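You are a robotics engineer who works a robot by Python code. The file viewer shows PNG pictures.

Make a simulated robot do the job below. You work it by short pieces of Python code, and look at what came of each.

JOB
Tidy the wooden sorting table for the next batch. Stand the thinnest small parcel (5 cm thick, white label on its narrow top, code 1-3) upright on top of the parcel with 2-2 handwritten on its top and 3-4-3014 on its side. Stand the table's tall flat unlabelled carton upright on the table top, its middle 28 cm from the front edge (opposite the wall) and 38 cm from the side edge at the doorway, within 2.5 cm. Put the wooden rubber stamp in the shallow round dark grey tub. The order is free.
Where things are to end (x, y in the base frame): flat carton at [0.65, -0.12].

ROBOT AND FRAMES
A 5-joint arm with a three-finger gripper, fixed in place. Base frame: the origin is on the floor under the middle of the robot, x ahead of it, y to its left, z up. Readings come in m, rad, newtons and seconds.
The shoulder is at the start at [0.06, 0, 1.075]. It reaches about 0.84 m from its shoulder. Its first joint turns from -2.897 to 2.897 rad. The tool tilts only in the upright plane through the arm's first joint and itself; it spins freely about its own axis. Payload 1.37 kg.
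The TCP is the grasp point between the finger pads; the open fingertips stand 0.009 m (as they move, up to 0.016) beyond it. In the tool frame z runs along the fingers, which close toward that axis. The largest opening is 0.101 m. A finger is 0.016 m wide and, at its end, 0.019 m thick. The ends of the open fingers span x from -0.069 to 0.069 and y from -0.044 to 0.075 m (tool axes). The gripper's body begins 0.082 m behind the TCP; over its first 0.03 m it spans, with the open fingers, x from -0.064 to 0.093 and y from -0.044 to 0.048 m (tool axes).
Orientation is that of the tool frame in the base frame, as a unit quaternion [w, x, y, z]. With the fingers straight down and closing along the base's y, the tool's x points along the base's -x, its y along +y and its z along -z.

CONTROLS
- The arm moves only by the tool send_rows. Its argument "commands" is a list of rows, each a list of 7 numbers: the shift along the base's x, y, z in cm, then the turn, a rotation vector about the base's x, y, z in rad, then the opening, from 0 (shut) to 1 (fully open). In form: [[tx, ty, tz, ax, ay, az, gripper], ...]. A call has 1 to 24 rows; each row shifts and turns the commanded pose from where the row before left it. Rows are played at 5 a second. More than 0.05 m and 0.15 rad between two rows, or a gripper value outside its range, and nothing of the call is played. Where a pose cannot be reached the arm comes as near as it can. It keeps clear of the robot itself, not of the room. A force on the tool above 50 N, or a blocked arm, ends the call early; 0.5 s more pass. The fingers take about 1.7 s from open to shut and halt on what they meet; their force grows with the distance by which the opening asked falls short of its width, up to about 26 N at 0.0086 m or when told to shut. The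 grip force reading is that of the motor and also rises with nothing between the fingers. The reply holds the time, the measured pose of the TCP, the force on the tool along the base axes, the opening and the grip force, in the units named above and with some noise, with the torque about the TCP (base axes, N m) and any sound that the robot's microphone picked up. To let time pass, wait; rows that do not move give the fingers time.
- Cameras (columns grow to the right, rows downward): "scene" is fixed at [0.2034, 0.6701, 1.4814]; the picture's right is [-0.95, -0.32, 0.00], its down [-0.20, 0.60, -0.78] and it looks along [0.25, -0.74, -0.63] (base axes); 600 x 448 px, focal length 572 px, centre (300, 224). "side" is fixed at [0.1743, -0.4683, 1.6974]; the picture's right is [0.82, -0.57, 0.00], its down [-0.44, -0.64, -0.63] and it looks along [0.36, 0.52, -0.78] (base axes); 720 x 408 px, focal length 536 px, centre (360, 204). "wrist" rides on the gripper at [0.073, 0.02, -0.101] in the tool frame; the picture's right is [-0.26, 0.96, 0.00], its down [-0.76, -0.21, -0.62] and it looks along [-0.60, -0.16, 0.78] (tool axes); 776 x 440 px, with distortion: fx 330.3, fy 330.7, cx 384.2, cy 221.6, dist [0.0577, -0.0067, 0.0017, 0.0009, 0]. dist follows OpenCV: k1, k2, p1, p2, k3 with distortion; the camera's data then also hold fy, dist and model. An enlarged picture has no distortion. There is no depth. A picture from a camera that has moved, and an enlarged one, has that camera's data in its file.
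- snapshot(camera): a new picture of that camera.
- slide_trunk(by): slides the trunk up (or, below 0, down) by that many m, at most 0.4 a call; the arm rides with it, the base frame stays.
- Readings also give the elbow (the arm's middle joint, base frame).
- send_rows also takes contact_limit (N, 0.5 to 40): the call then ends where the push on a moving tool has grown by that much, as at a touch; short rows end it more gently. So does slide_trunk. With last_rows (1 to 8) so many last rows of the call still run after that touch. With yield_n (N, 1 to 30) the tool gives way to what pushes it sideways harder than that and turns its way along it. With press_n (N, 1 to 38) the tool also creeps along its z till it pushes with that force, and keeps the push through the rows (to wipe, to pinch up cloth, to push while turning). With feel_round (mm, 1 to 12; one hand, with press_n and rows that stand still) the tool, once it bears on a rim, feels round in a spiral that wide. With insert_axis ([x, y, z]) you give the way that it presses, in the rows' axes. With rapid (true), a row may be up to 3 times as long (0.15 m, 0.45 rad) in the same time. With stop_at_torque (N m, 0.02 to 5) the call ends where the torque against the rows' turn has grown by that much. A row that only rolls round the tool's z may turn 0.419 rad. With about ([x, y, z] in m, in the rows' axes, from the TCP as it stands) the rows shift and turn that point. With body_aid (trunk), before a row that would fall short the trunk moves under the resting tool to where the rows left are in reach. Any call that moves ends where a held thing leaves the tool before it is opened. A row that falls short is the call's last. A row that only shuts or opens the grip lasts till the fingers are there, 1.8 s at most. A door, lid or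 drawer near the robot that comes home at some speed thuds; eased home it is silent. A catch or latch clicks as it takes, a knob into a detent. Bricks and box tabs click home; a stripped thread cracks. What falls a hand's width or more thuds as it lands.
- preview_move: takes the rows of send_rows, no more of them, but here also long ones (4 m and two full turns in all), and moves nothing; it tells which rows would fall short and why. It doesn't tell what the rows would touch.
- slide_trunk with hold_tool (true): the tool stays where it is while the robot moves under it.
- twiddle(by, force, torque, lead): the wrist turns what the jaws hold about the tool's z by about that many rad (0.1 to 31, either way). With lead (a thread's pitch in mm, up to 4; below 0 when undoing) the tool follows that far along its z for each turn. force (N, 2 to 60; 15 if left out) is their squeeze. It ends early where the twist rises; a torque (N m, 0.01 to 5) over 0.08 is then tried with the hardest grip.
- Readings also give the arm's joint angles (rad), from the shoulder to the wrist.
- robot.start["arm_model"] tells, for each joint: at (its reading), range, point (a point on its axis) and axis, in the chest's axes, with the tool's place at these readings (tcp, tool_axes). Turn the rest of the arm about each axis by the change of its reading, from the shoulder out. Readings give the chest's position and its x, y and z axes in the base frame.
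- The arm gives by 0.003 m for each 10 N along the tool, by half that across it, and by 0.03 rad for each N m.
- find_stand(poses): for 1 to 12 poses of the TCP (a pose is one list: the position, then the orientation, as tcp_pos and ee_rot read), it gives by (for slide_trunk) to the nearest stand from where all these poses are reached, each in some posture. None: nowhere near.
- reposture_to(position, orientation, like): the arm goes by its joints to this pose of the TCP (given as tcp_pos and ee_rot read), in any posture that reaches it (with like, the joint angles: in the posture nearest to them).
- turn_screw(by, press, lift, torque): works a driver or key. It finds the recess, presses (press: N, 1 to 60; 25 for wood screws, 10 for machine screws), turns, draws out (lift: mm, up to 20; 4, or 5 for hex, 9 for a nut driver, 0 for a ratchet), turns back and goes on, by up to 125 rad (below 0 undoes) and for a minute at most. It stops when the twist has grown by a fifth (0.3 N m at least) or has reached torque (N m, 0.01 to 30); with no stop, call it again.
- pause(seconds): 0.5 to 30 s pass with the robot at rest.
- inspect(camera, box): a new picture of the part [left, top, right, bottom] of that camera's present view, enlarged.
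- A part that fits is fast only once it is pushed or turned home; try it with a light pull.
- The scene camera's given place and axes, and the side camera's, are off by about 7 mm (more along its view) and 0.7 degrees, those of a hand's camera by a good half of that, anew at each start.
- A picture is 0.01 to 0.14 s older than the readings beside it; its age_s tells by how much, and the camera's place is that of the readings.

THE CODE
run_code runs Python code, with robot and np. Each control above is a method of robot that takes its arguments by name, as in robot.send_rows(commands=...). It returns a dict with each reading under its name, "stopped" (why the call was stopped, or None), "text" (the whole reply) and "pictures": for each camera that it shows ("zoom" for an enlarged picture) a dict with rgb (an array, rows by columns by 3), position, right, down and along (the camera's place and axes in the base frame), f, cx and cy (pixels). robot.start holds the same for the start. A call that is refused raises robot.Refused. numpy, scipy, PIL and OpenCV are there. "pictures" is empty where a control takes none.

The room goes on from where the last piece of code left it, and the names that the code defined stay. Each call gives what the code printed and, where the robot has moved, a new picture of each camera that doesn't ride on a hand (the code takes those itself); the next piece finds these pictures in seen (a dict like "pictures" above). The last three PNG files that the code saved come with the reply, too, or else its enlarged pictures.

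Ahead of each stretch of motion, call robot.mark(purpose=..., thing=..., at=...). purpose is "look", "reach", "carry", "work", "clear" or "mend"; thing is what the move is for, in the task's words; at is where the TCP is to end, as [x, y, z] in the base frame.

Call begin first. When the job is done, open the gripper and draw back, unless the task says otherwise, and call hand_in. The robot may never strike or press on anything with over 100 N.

Request:
begin()

```text
The code runs in /workdir/runs/start0.
clock: 0.0
tcp_pos: [0.398, 0.1396, 1.2008]
ee_rot: [-0.001, 0.0, 1.0, -0.001]
wrist_force: [-0.1, 0.0, -0.6]
moment: [0.02, -0.01, -0.01]
width: 0.0985
grip_force: 0.1
joint angles: [-0.391, 0.204, 0.0, 1.354, 0.0, 1.583, 0.391]
elbow: [0.1524, 0.0398, 1.3983]
trunk travel left (down, up): [-0.474, 0.116]
chest position: [-0.0013, 0.0007, 1.0739]
chest axes: [[1.0, -0.0002, 0.0003], [0.0002, 1.0, -0.001], [-0.0003, 0.001, 1.0]]
at 0 s; pictures: scene, side
```

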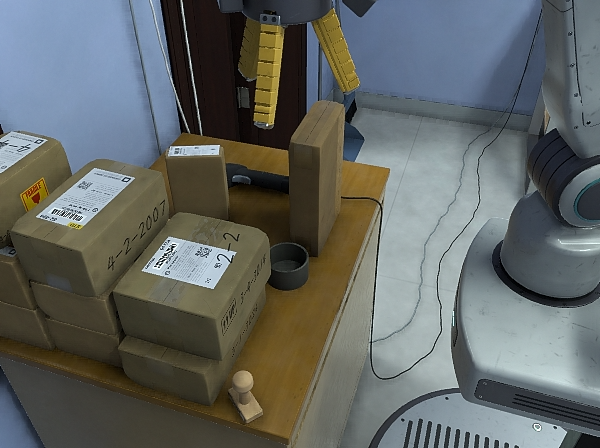

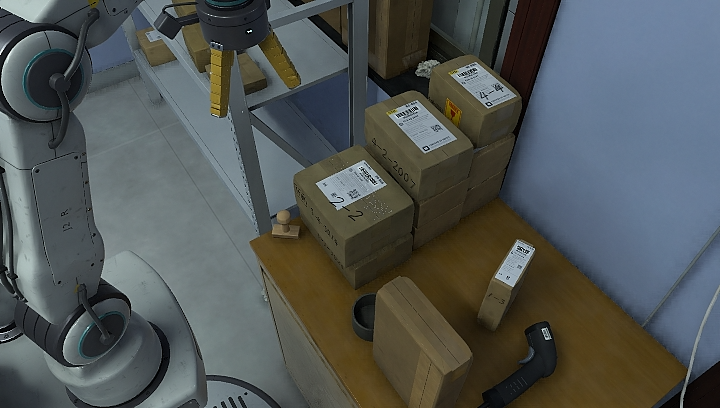

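```python
import json, os
from PIL import Image
s=robot.start
print({k:v for k,v in s.items() if k not in('pictures',)})
for k,p in s['pictures'].items():
    print(k,{a:b for a,b in p.items() if a!='rgb'})
def save(p,name,sc=1):
    im=Image.fromarray(np.asarray(p['rgb']).astype(np.uint8))
    if sc!=1: im=im.resize((int(im.width*sc),int(im.height*sc)),Image.LANCZOS)
    im.save(name)
S0=s['pictures']
save(S0['scene'],'scene0.png',2); save(S0['side'],'side0.png',2)
w=robot.snapshot(camera='wrist'); W0=w['pictures']['wrist']
print({a:b for a,b in W0.items() if a!='rgb'})
save(W0,'w0.png',2)
```

```text
{'stopped': None, 'text': 'clock: 0.0\ntcp_pos: [0.398, 0.1396, 1.2008]\nee_rot: [-0.001, 0.0, 1.0, -0.001]\nwrist_force: [-0.1, 0.0, -0.6]\nmoment: [0.02, -0.01, -0.01]\nwidth: 0.0985\ngrip_force: 0.1\njoint angles: [-0.391, 0.204, 0.0, 1.354, 0.0, 1.583, 0.391]\nelbow: [0.1524, 0.0398, 1.3983]\ntrunk travel left (down, up): [-0.474, 0.116]\nchest position: [-0.0013, 0.0007, 1.0739]\nchest axes: [[1.0, -0.0002, 0.0003], [0.0002, 1.0, -0.001], [-0.0003, 0.001, 1.0]]', 'clock': 0.0, 'tcp_pos': [0.398, 0.1396, 1.2008], 'ee_rot': [-0.001, 0.0, 1.0, -0.001], 'wrist_force': [-0.1, 0.0, -0.6], 'moment': [0.02, -0.01, -0.01], 'width': 0.0985, 'grip_force': 0.1, 'joint angles': [-0.391, 0.204, 0.0, 1.354, 0.0, 1.583, 0.391], 'elbow': [0.1524, 0.0398, 1.3983], 'trunk travel left (down, up)': [-0.474, 0.116], 'chest position': [-0.0013, 0.0007, 1.0739], 'chest axes': [[1.0, -0.0002, 0.0003], [0.0002, 1.0, -0.001], [-0.0003, 0.001, 1.0]], 'arm_model': {'at': [-0.39078, 0.20385, 0.0, 1.35438, 0.0, 1.58336, 0.39078], 'range': [[-2.86234, 2.86234], [-1.46608, 2.05949], [0.0, 0.0], [0.03491, 2.56563], [0.0, 0.0], [-2.00713, 2.00713], [-3.00197, 3.00197]], 'point': [[0.0603, -0.0009, -0.1563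], [0.0604, -0.0011, 0.0001], [0.0794, 0.0066, 0.0993], [0.1554, 0.0377, 0.3237], [0.2329, 0.0696, 0.3598], [0.3984, 0.1377, 0.3621], [0.3983, 0.1378, 0.2921]], 'axis': [[-0.0003, 0.001, -1.0], [-0.3808, 0.9246, 0.0011], [0.0, 0.0, 0.0], [-0.3808, 0.9246, 0.0011], [0.0, 0.0, 0.0], [-0.3808, 0.9246, 0.0011], [-0.0003, 0.001, -1.0]], 'slides': [False, False, False, False, False, False, False], 'tcp': [0.3983, 0.138, 0.1272], 'tool_axes': [[-1.0, 0.0002, 0.0003], [0.0002, 1.0, 0.001], [-0.0003, 0.001, -1.0]]}}
scene {'position': array([0.2034, 0.6701, 1.4814]), 'right': array([-0.9469, -0.3215,  0.    ]), 'down': array([-0.2025,  0.5966, -0.7766]), 'along': array([ 0.2496, -0.7354, -0.63  ]), 'f': 572.2, 'cx': 300.0, 'cy': 224.0, 'age_s': 0.026}
wrist {'position': array([0.3254, 0.1598, 1.3033]), 'right': array([ 2.670e-01,  9.637e-01, -3.000e-04]), 'down': array([ 0.7552, -0.2089,  0.6213]), 'along': array([ 0.5987, -0.1661, -0.7836]), 'f': 330.3, 'cx': 384.2, 'cy': 221.6, 'fy': 330.7, 'dist': array([ 0.0577, -0.0067,  0.0017,  0.0009,  0.    ]), 'model': 'radial', 'age_s': 0.031}
side {'position': array([ 0.1743, -0.4683,  1.6974]), 'right': array([ 0.8247, -0.5656,  0.    ]), 'down': array([-0.4387, -0.6397, -0.6311]), 'along': array([ 0.357 ,  0.5205, -0.7757]), 'f': 536.3, 'cx': 360.0, 'cy': 204.0, 'age_s': 0.044}
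{'position': array([0.3254, 0.1598, 1.3033]), 'right': array([ 2.670e-01,  9.637e-01, -3.000e-04]), 'down': array([ 0.7552, -0.2089,  0.6213]), 'along': array([ 0.5987, -0.1661, -0.7836]), 'f': 330.3, 'cx': 384.2, 'cy': 221.6, 'fy': 330.7, 'dist': array([ 0.0577, -0.0067,  0.0017,  0.0009,  0.    ]), 'model': 'radial', 'age_s': 0.031}
at 0 s; pictures: scene0.png, side0.png, w0.png
```

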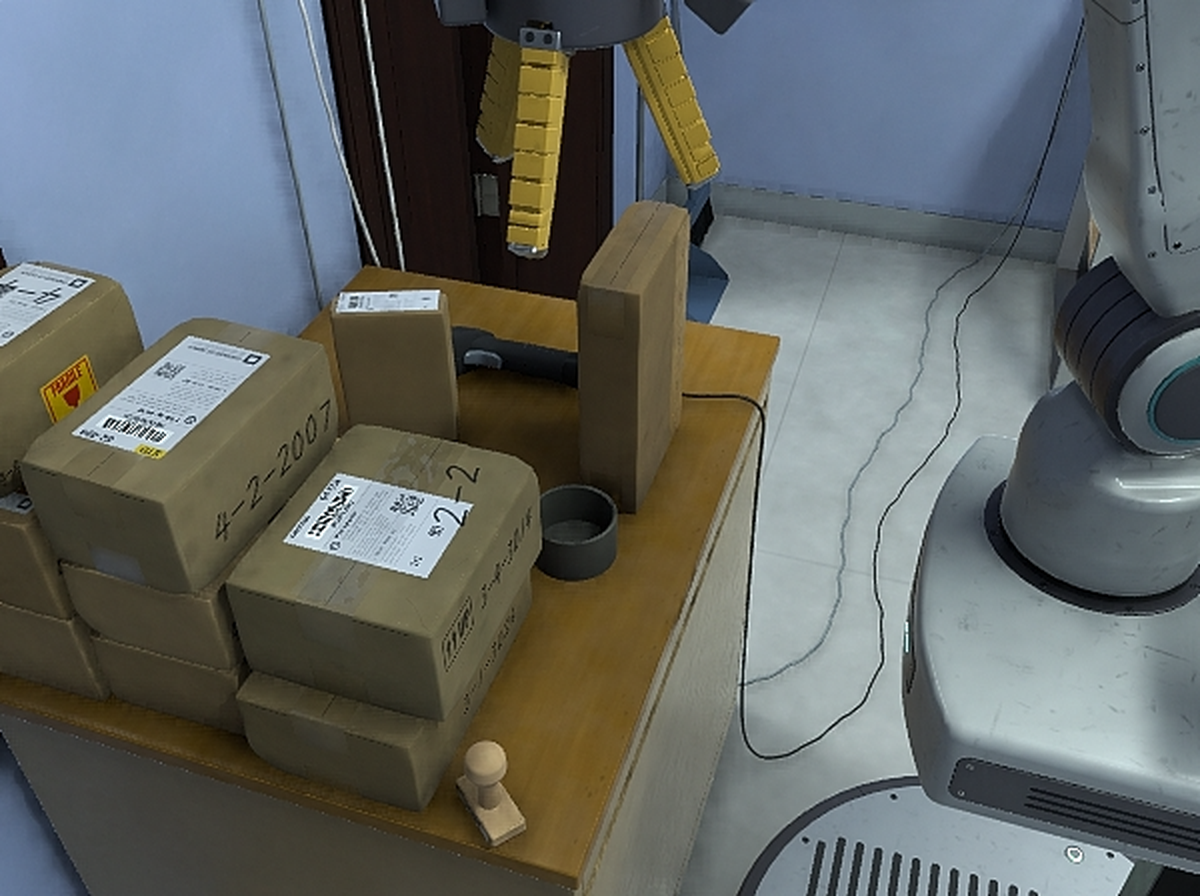

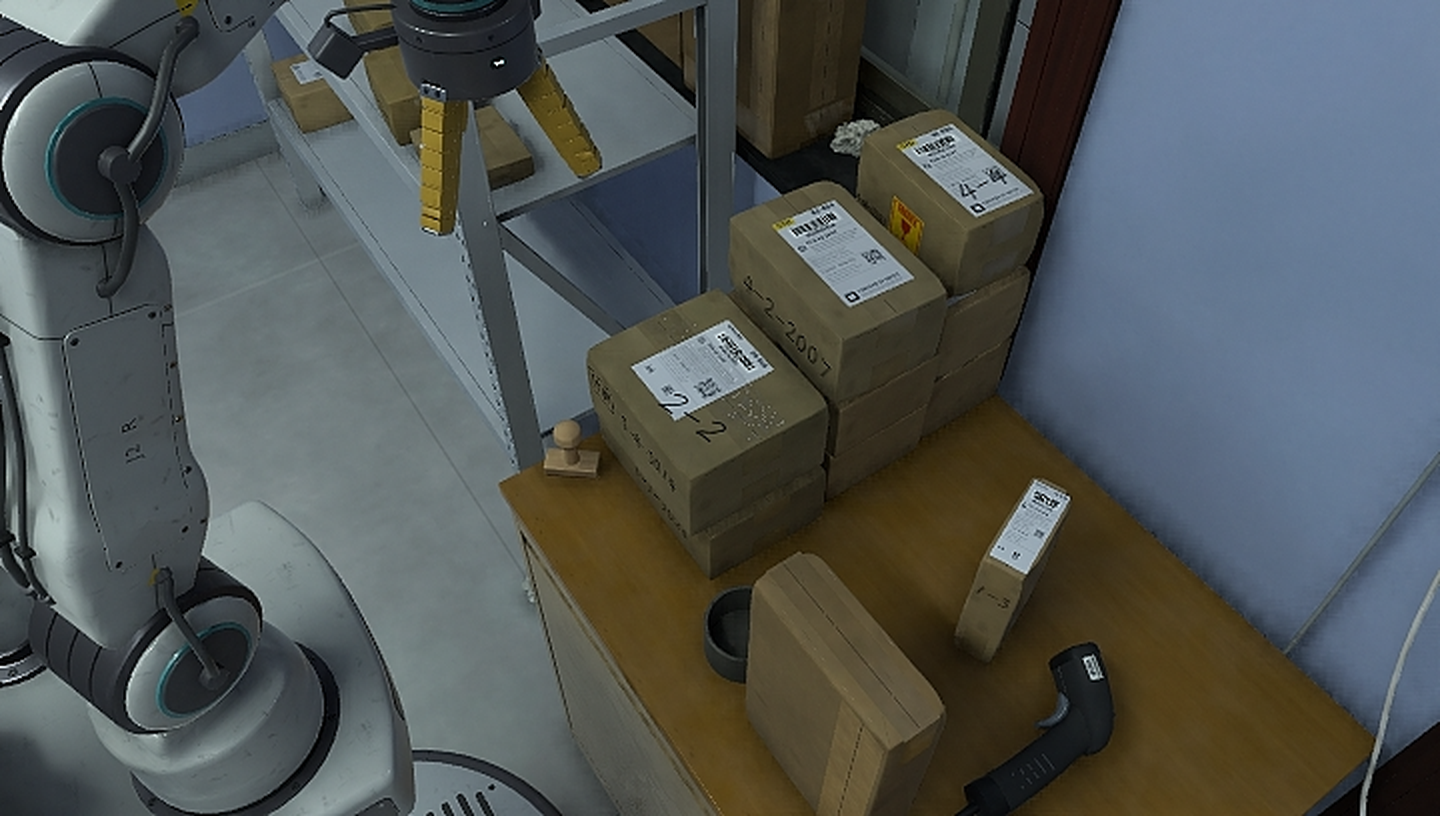

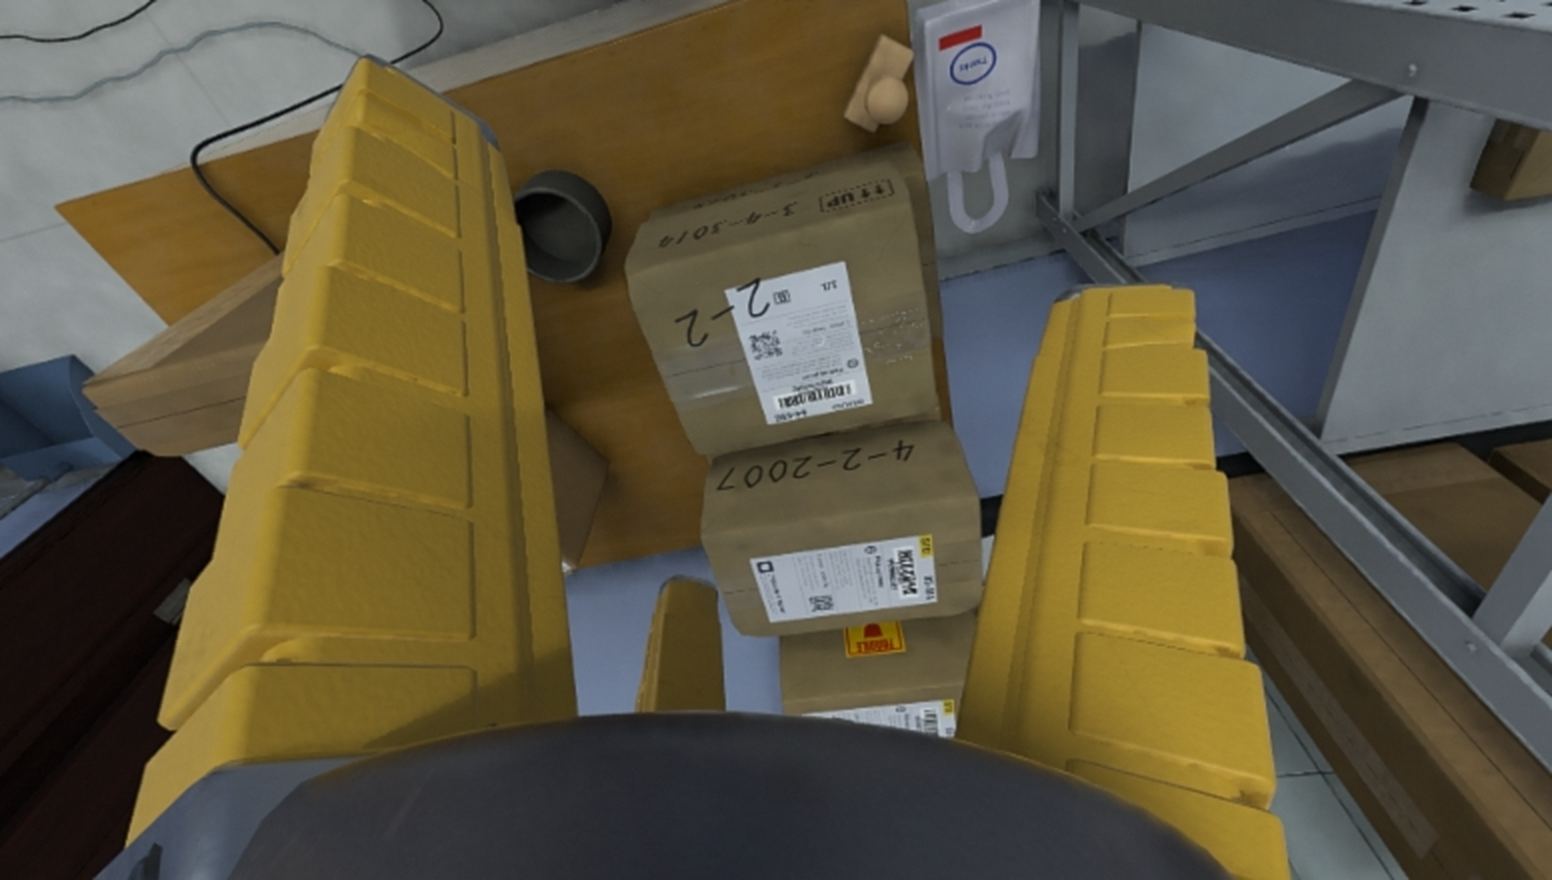

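```python
def zoom(cam,box,name=None):
    r=robot.inspect(camera=cam,box=box); p=r['pictures']['zoom']
    if name: save(p,name)
    print(name,p['rgb'].shape,{a:b for a,b in p.items() if a!='rgb'})
    return p
Zs_car=zoom('scene',[250,85,410,295],'a.png')
Zd_car=zoom('side',[335,258,495,408],'b.png')
Zd_par=zoom('side',[450,225,580,345],'c.png')
```

```text
a.png (448, 600, 3) {'position': array([0.2034, 0.6701, 1.4814]), 'right': array([-0.9469, -0.3215,  0.    ]), 'down': array([-0.2025,  0.5966, -0.7766]), 'along': array([ 0.2496, -0.7354, -0.63  ]), 'f': 1220.8, 'cx': 236.0, 'cy': 296.5, 'age_s': 0.026}
b.png (408, 720, 3) {'position': array([ 0.1743, -0.4683,  1.6974]), 'right': array([ 0.8247, -0.5656,  0.    ]), 'down': array([-0.4387, -0.6397, -0.6311]), 'along': array([ 0.357 ,  0.5205, -0.7757]), 'f': 1458.8, 'cx': 210.4, 'cy': -146.9, 'age_s': 0.044}
c.png (408, 720, 3) {'position': array([ 0.1743, -0.4683,  1.6974]), 'right': array([ 0.8247, -0.5656,  0.    ]), 'down': array([-0.4387, -0.6397, -0.6311]), 'along': array([ 0.357 ,  0.5205, -0.7757]), 'f': 1823.5, 'cx': -167.0, 'cy': -71.4, 'age_s': 0.044}
at 0 s; pictures: a.png, b.png, c.png
```

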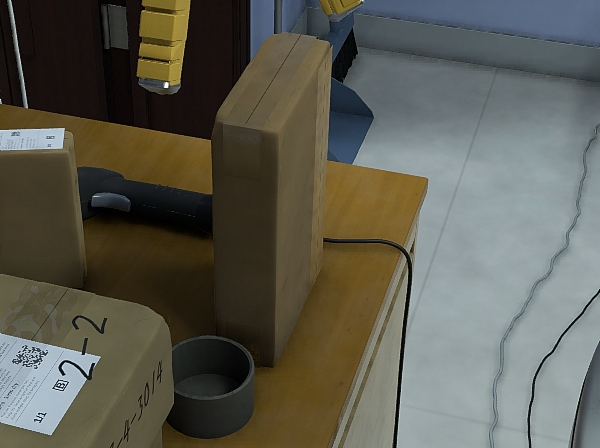

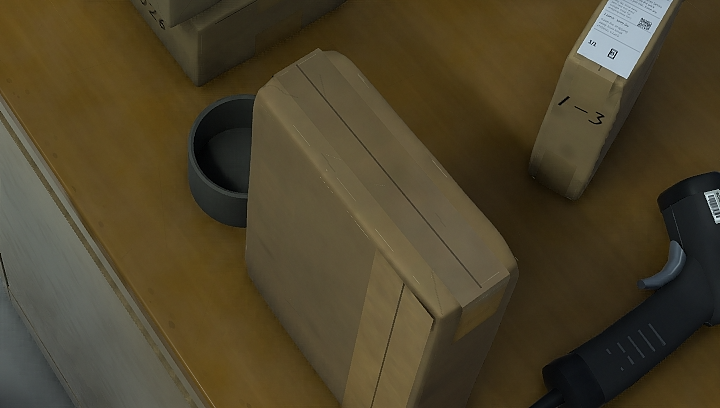

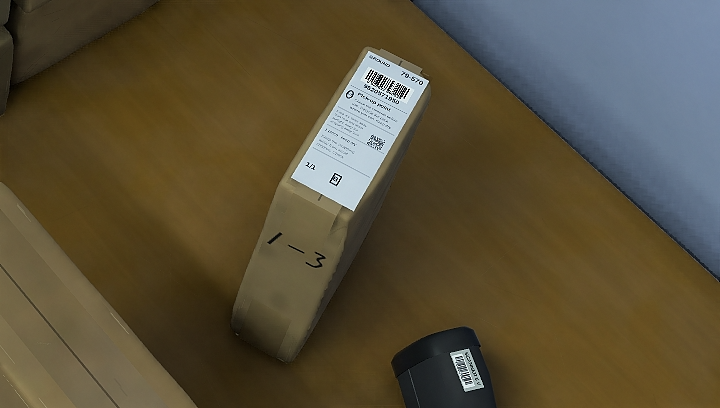

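```python
import cv2
def mosaic(cam,base,K=4):
    H,W=base['rgb'].shape[:2]
    out=np.zeros((H*K,W*K,3),np.uint8)
    f=base['f']*K; cx=base['cx']*K; cy=base['cy']*K
    for i in range(K):
        for j in range(K):
            box=[W*j/K,H*i/K,W*(j+1)/K,H*(i+1)/K]
            p=robot.inspect(camera=cam,box=box)['pictures']['zoom']
            sc=f/p['f']
            M=np.array([[sc,0,cx-p['cx']*sc],[0,sc,cy-p['cy']*sc]])
            wv=cv2.warpAffine(np.asarray(p['rgb']).astype(np.uint8),M,(W*K,H*K))
            m=cv2.warpAffine(np.ones(p['rgb'].shape[:2],np.uint8),M,(W*K,H*K),flags=cv2.INTER_NEAREST)>0
            out[m]=wv[m]
    d={k:v for k,v in p.items() if k!='rgb'}; d.update(rgb=out,f=f,cx=cx,cy=cy)
    return d
MS=mosaic('scene',S0['scene']); MD=mosaic('side',S0['side'])
def crop(P,box,name,sc=2,step=50,pts=None,segs=None):
    l,t,r,b=box
    im=cv2.resize(np.ascontiguousarray(np.asarray(P['rgb']).astype(np.uint8)[t:b,l:r]),None,fx=sc,fy=sc,interpolation=cv2.INTER_CUBIC)
    im=np.clip(255*(im/255.)**0.75,0,255).astype(np.uint8)
    for x in range((l//step+1)*step,r,step):
        cv2.line(im,(int((x-l)*sc),0),(int((x-l)*sc),10),(255,255,0),1); cv2.putText(im,str(x),(int((x-l)*sc)-15,22),0,0.4,(255,255,0),1)
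        for y in range((t//step+1)*step,b,step): cv2.circle(im,(int((x-l)*sc),int((y-t)*sc)),1,(0,255,255),-1)
    for y in range((t//step+1)*step,b,step):
        cv2.line(im,(0,int((y-t)*sc)),(10,int((y-t)*sc)),(255,255,0),1); cv2.putText(im,str(y),(12,int((y-t)*sc)+4),0,0.4,(255,255,0),1)
    if pts is not None:
        for X in pts:
            u,v=proj(P,X); cv2.drawMarker(im,(int(round((u-l)*sc)),int(round((v-t)*sc))),(255,0,0),cv2.MARKER_CROSS,10,1)
    if segs is not None:
        for A,B in segs:
            u,v=proj(P,A); u2,v2=proj(P,B); cv2.line(im,(int(round((u-l)*sc)),int(round((v-t)*sc))),(int(round((u2-l)*sc)),int(round((v2-t)*sc))),(0,255,0),1,cv2.LINE_AA)
    Image.fromarray(im).save(name)
def proj(P,X):
    d=np.asarray(X,float)-P['position']; x=d@P['right']/(d@P['along']); y=d@P['down']/(d@P['along'])
    if 'dist' in P and P['dist'] is not None:
        k1,k2,p1,p2,k3=P['dist']; r2=x*x+y*y; g=1+k1*r2+k2*r2*r2+k3*r2**3
        x,y=x*g+2*p1*x*y+p2*(r2+2*x*x), y*g+p1*(r2+2*y*y)+2*p2*x*y
    return np.array([P['cx']+P['f']*x,P['cy']+P.get('fy',P['f'])*y])
def ray(P,uv):
    x=(uv[0]-P['cx'])/P['f']; y=(uv[1]-P['cy'])/P.get('fy',P['f'])
    if 'dist' in P and P['dist'] is not None:
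        x,y=cv2.undistortPoints(np.array([[[x,y]]],float),np.eye(3),np.asarray(P['dist'],float))[0,0]
    d=P['along']+x*P['right']+y*P['down']; return np.asarray(P['position']),d/np.linalg.norm(d)
def onz(P,uv,z):
    o,d=ray(P,uv); return o+d*(z-o[2])/d[2]
def tri(*obs):
    A=np.zeros((3,3));b=np.zeros(3);R=[]
    for P,uv in obs:
        o,d=ray(P,uv); M=np.eye(3)-np.outer(d,d); A+=M; b+=M@o; R.append((M,o))
    X=np.linalg.solve(A,b); return X,[round(float(np.linalg.norm(M@(X-o))),4) for M,o in R]
np.set_printoptions(precision=4,suppress=True)
crop(MS,[400,820,1300,1792],'a.png',1.3)
crop(MD,[980,540,1780,1400],'b.png',1.4)
Zw1=zoom('wrist',[240,0,500,240],'c.png')
```

```text
c.png (443, 776, 3) {'position': array([0.3254, 0.1598, 1.3033]), 'right': array([ 0.267 ,  0.9637, -0.0003]), 'down': array([ 0.7552, -0.2089,  0.6213]), 'along': array([ 0.5987, -0.1661, -0.7836]), 'f': 621.4, 'cx': 414.3, 'cy': 407.9, 'age_s': 0.031}
at 0 s; pictures: a.png, b.png, c.png
```

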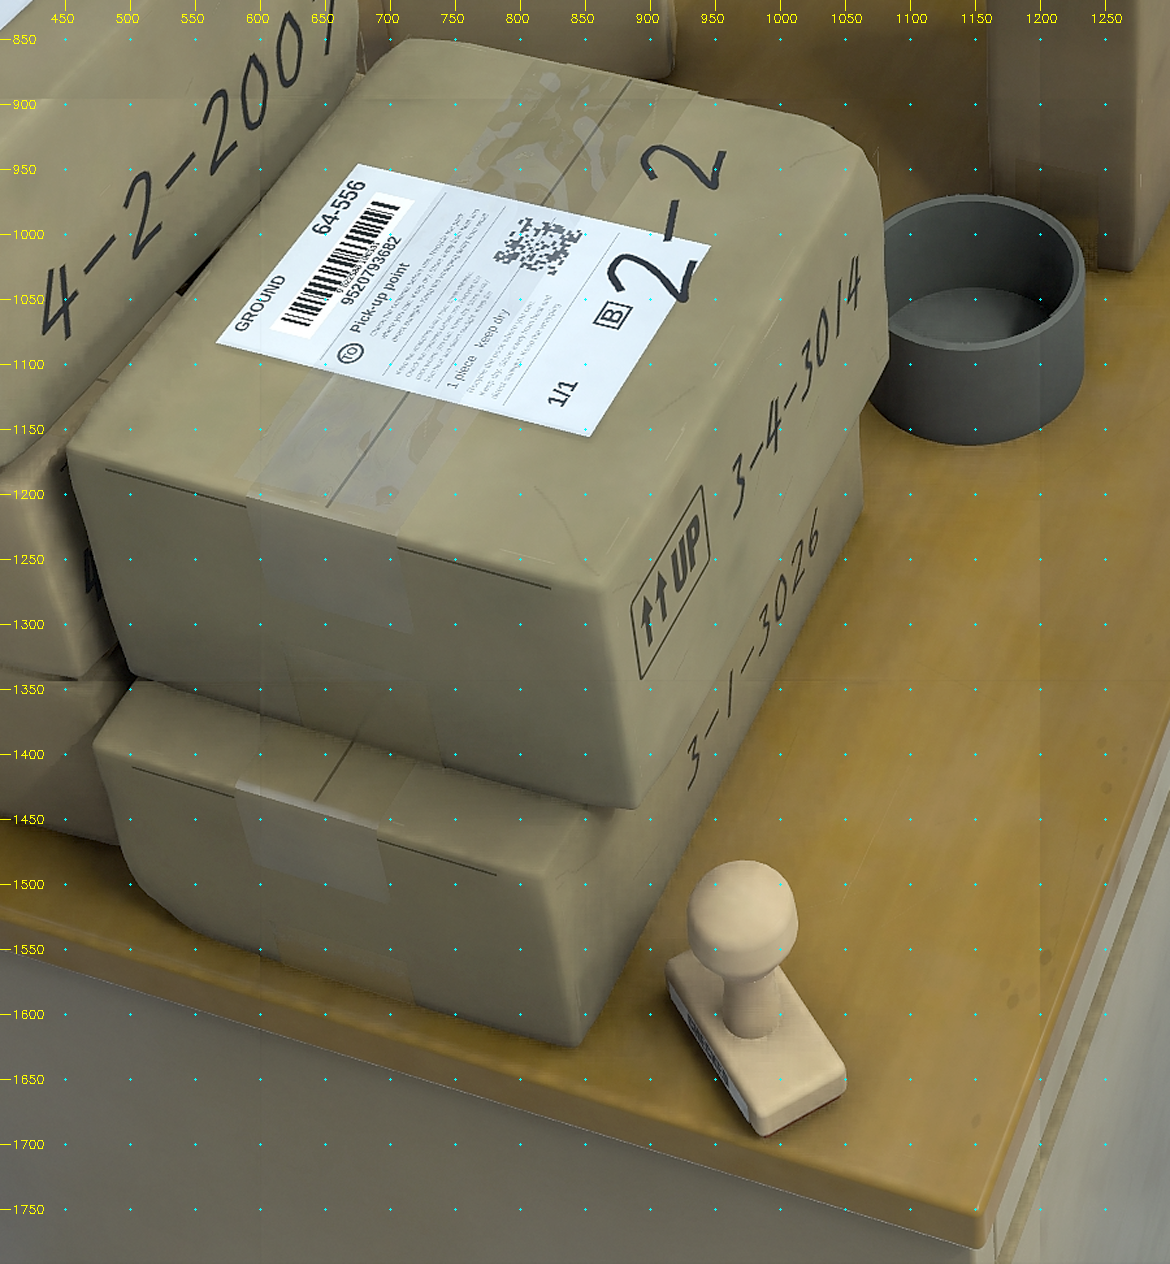

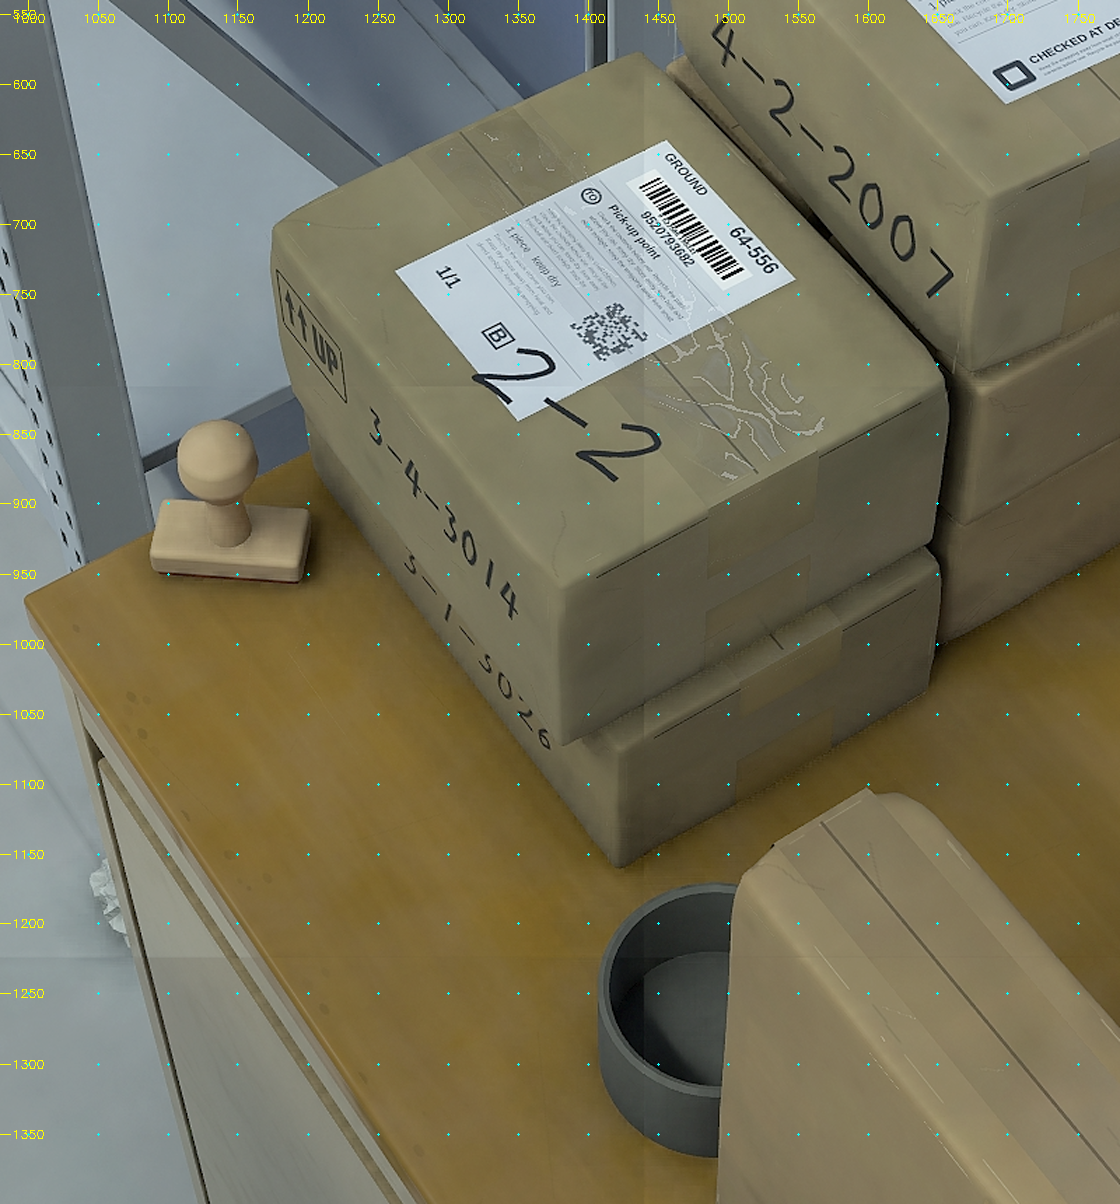

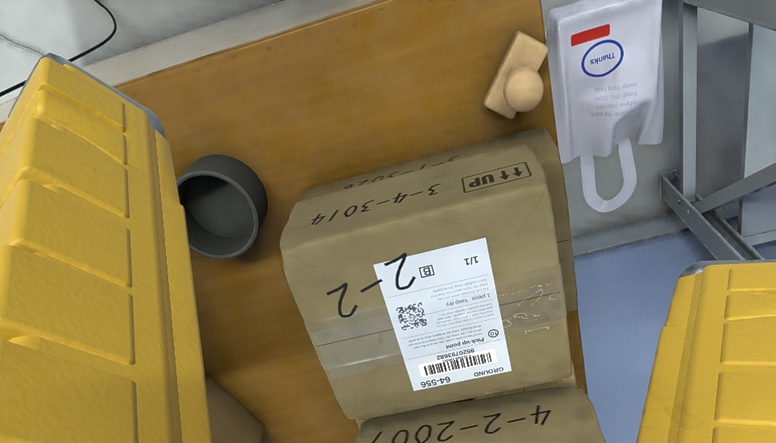

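```python
crop(MS,[600,380,1600,1100],'a.png',1.5)
crop(MD,[1400,900,2800,1632],'b.png',1.1)
crop(MS,[0,480,720,1200],'c.png',1.5)
```

```text
at 0 s; pictures: a.png, b.png, c.png
```

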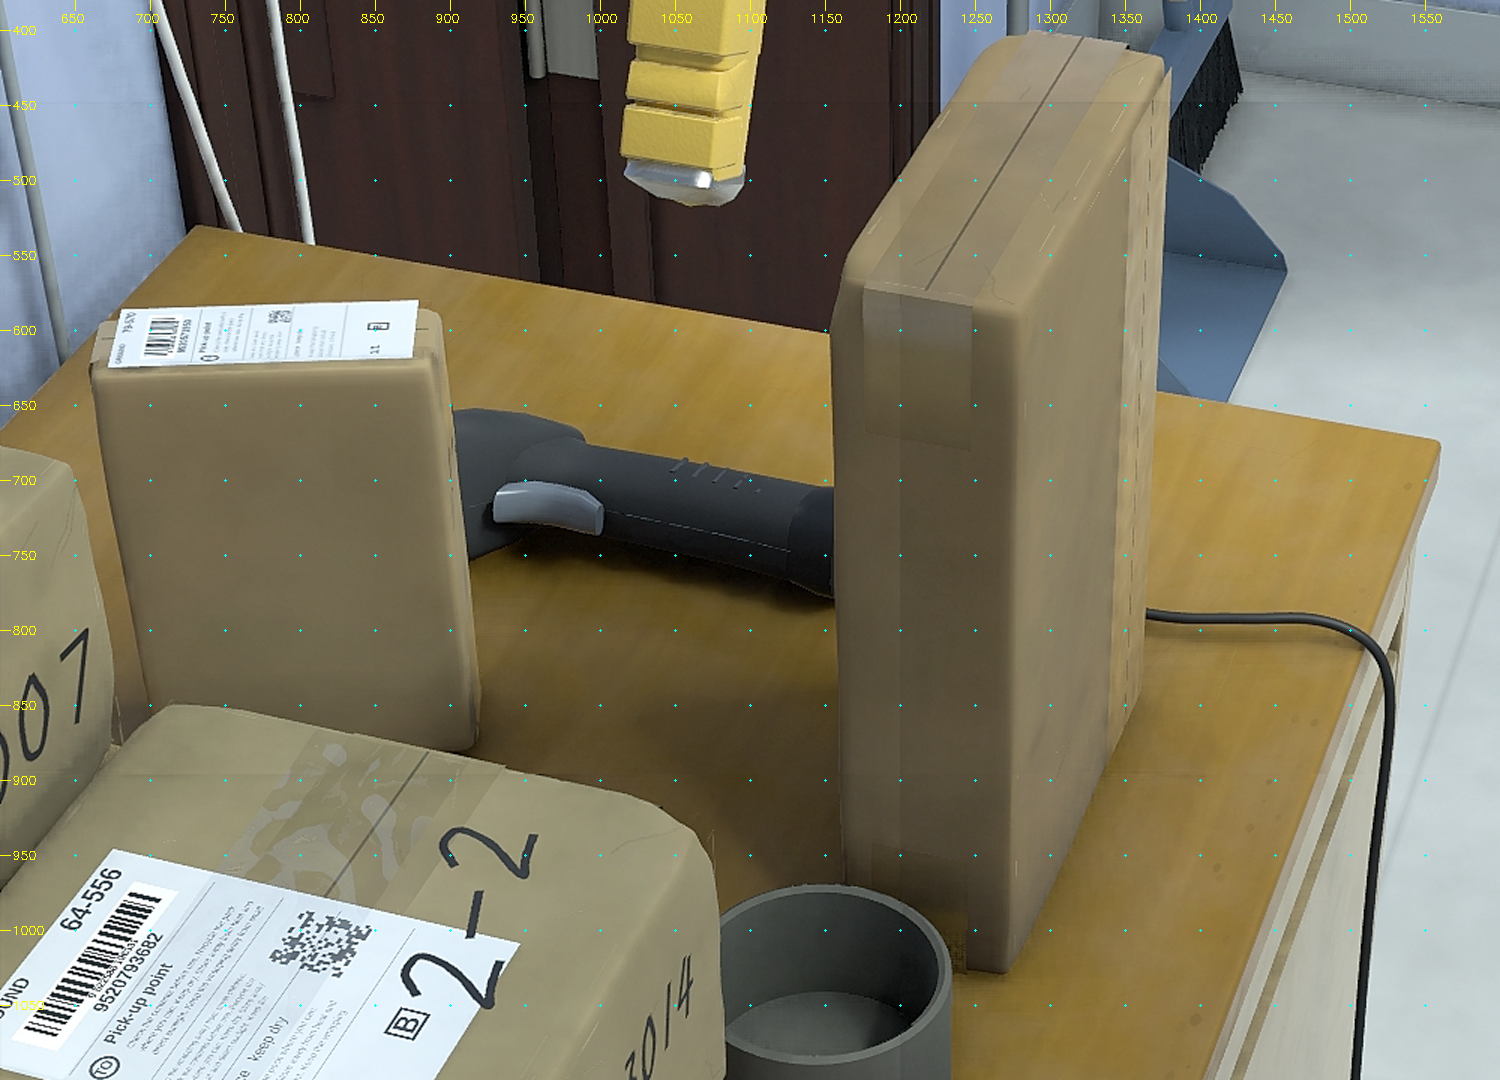

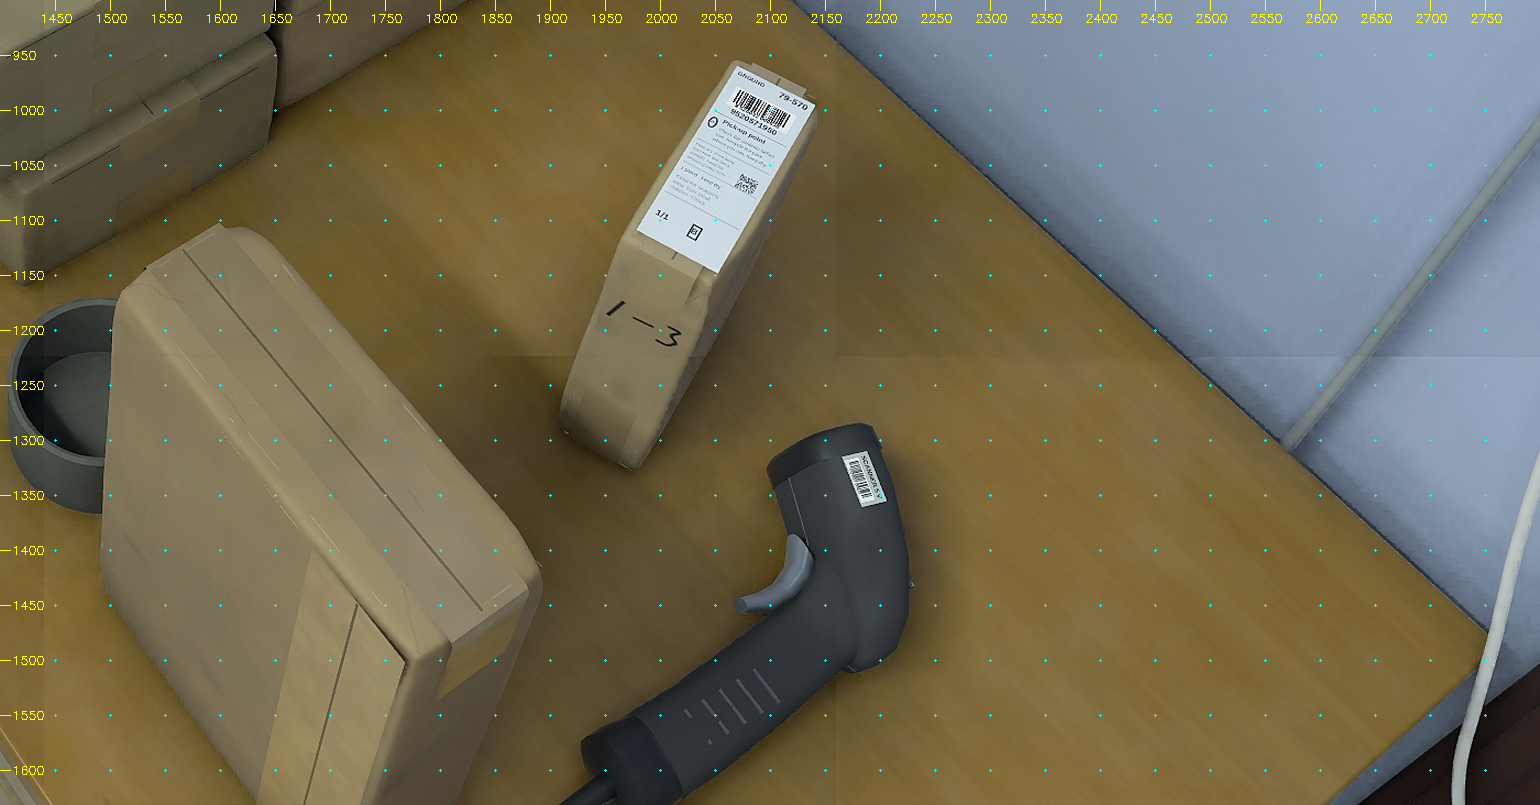

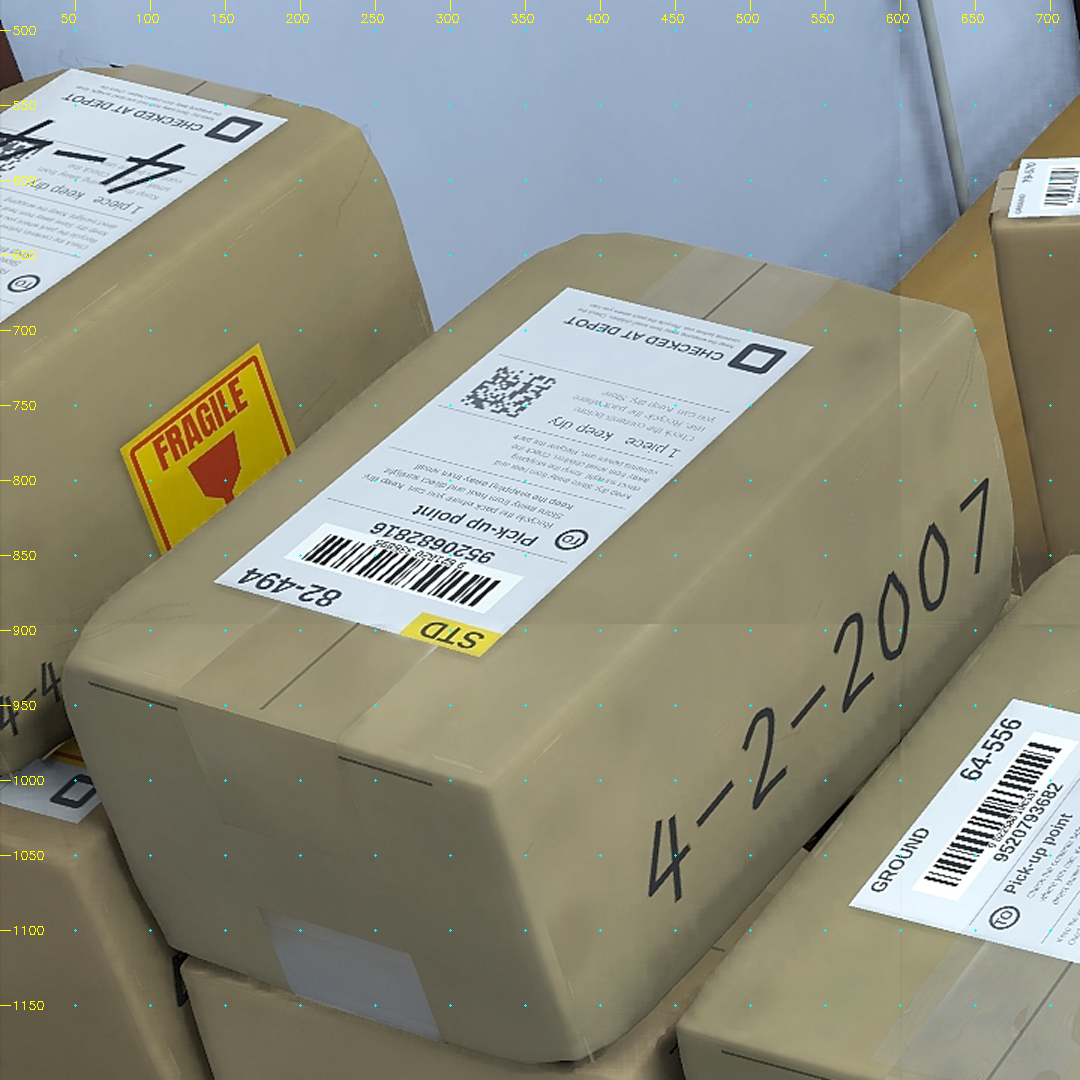

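```python
crop(MD,[1440,200,2160,860],'a.png',1.5)
Zs_par=zoom('scene',[150,135,250,225]); crop(Zs_par,[0,0,600,448],'b.png',2)
Zw2=zoom('wrist',[340,200,510,380]); crop(Zw2,[0,0,776,443],'c.png',2)
```

```text
None (448, 600, 3) {'position': array([0.2034, 0.6701, 1.4814]), 'right': array([-0.9469, -0.3215,  0.    ]), 'down': array([-0.2025,  0.5966, -0.7766]), 'along': array([ 0.2496, -0.7354, -0.63  ]), 'f': 2848.4, 'cx': 797.8, 'cy': 443.0, 'age_s': 0.026}
None (443, 776, 3) {'position': array([0.3254, 0.1598, 1.3033]), 'right': array([ 0.267 ,  0.9637, -0.0003]), 'down': array([ 0.7552, -0.2089,  0.6213]), 'along': array([ 0.5987, -0.1661, -0.7836]), 'f': 824.3, 'cx': 287.5, 'cy': 53.7, 'age_s': 0.031}
at 0 s; pictures: a.png, b.png, c.png
```

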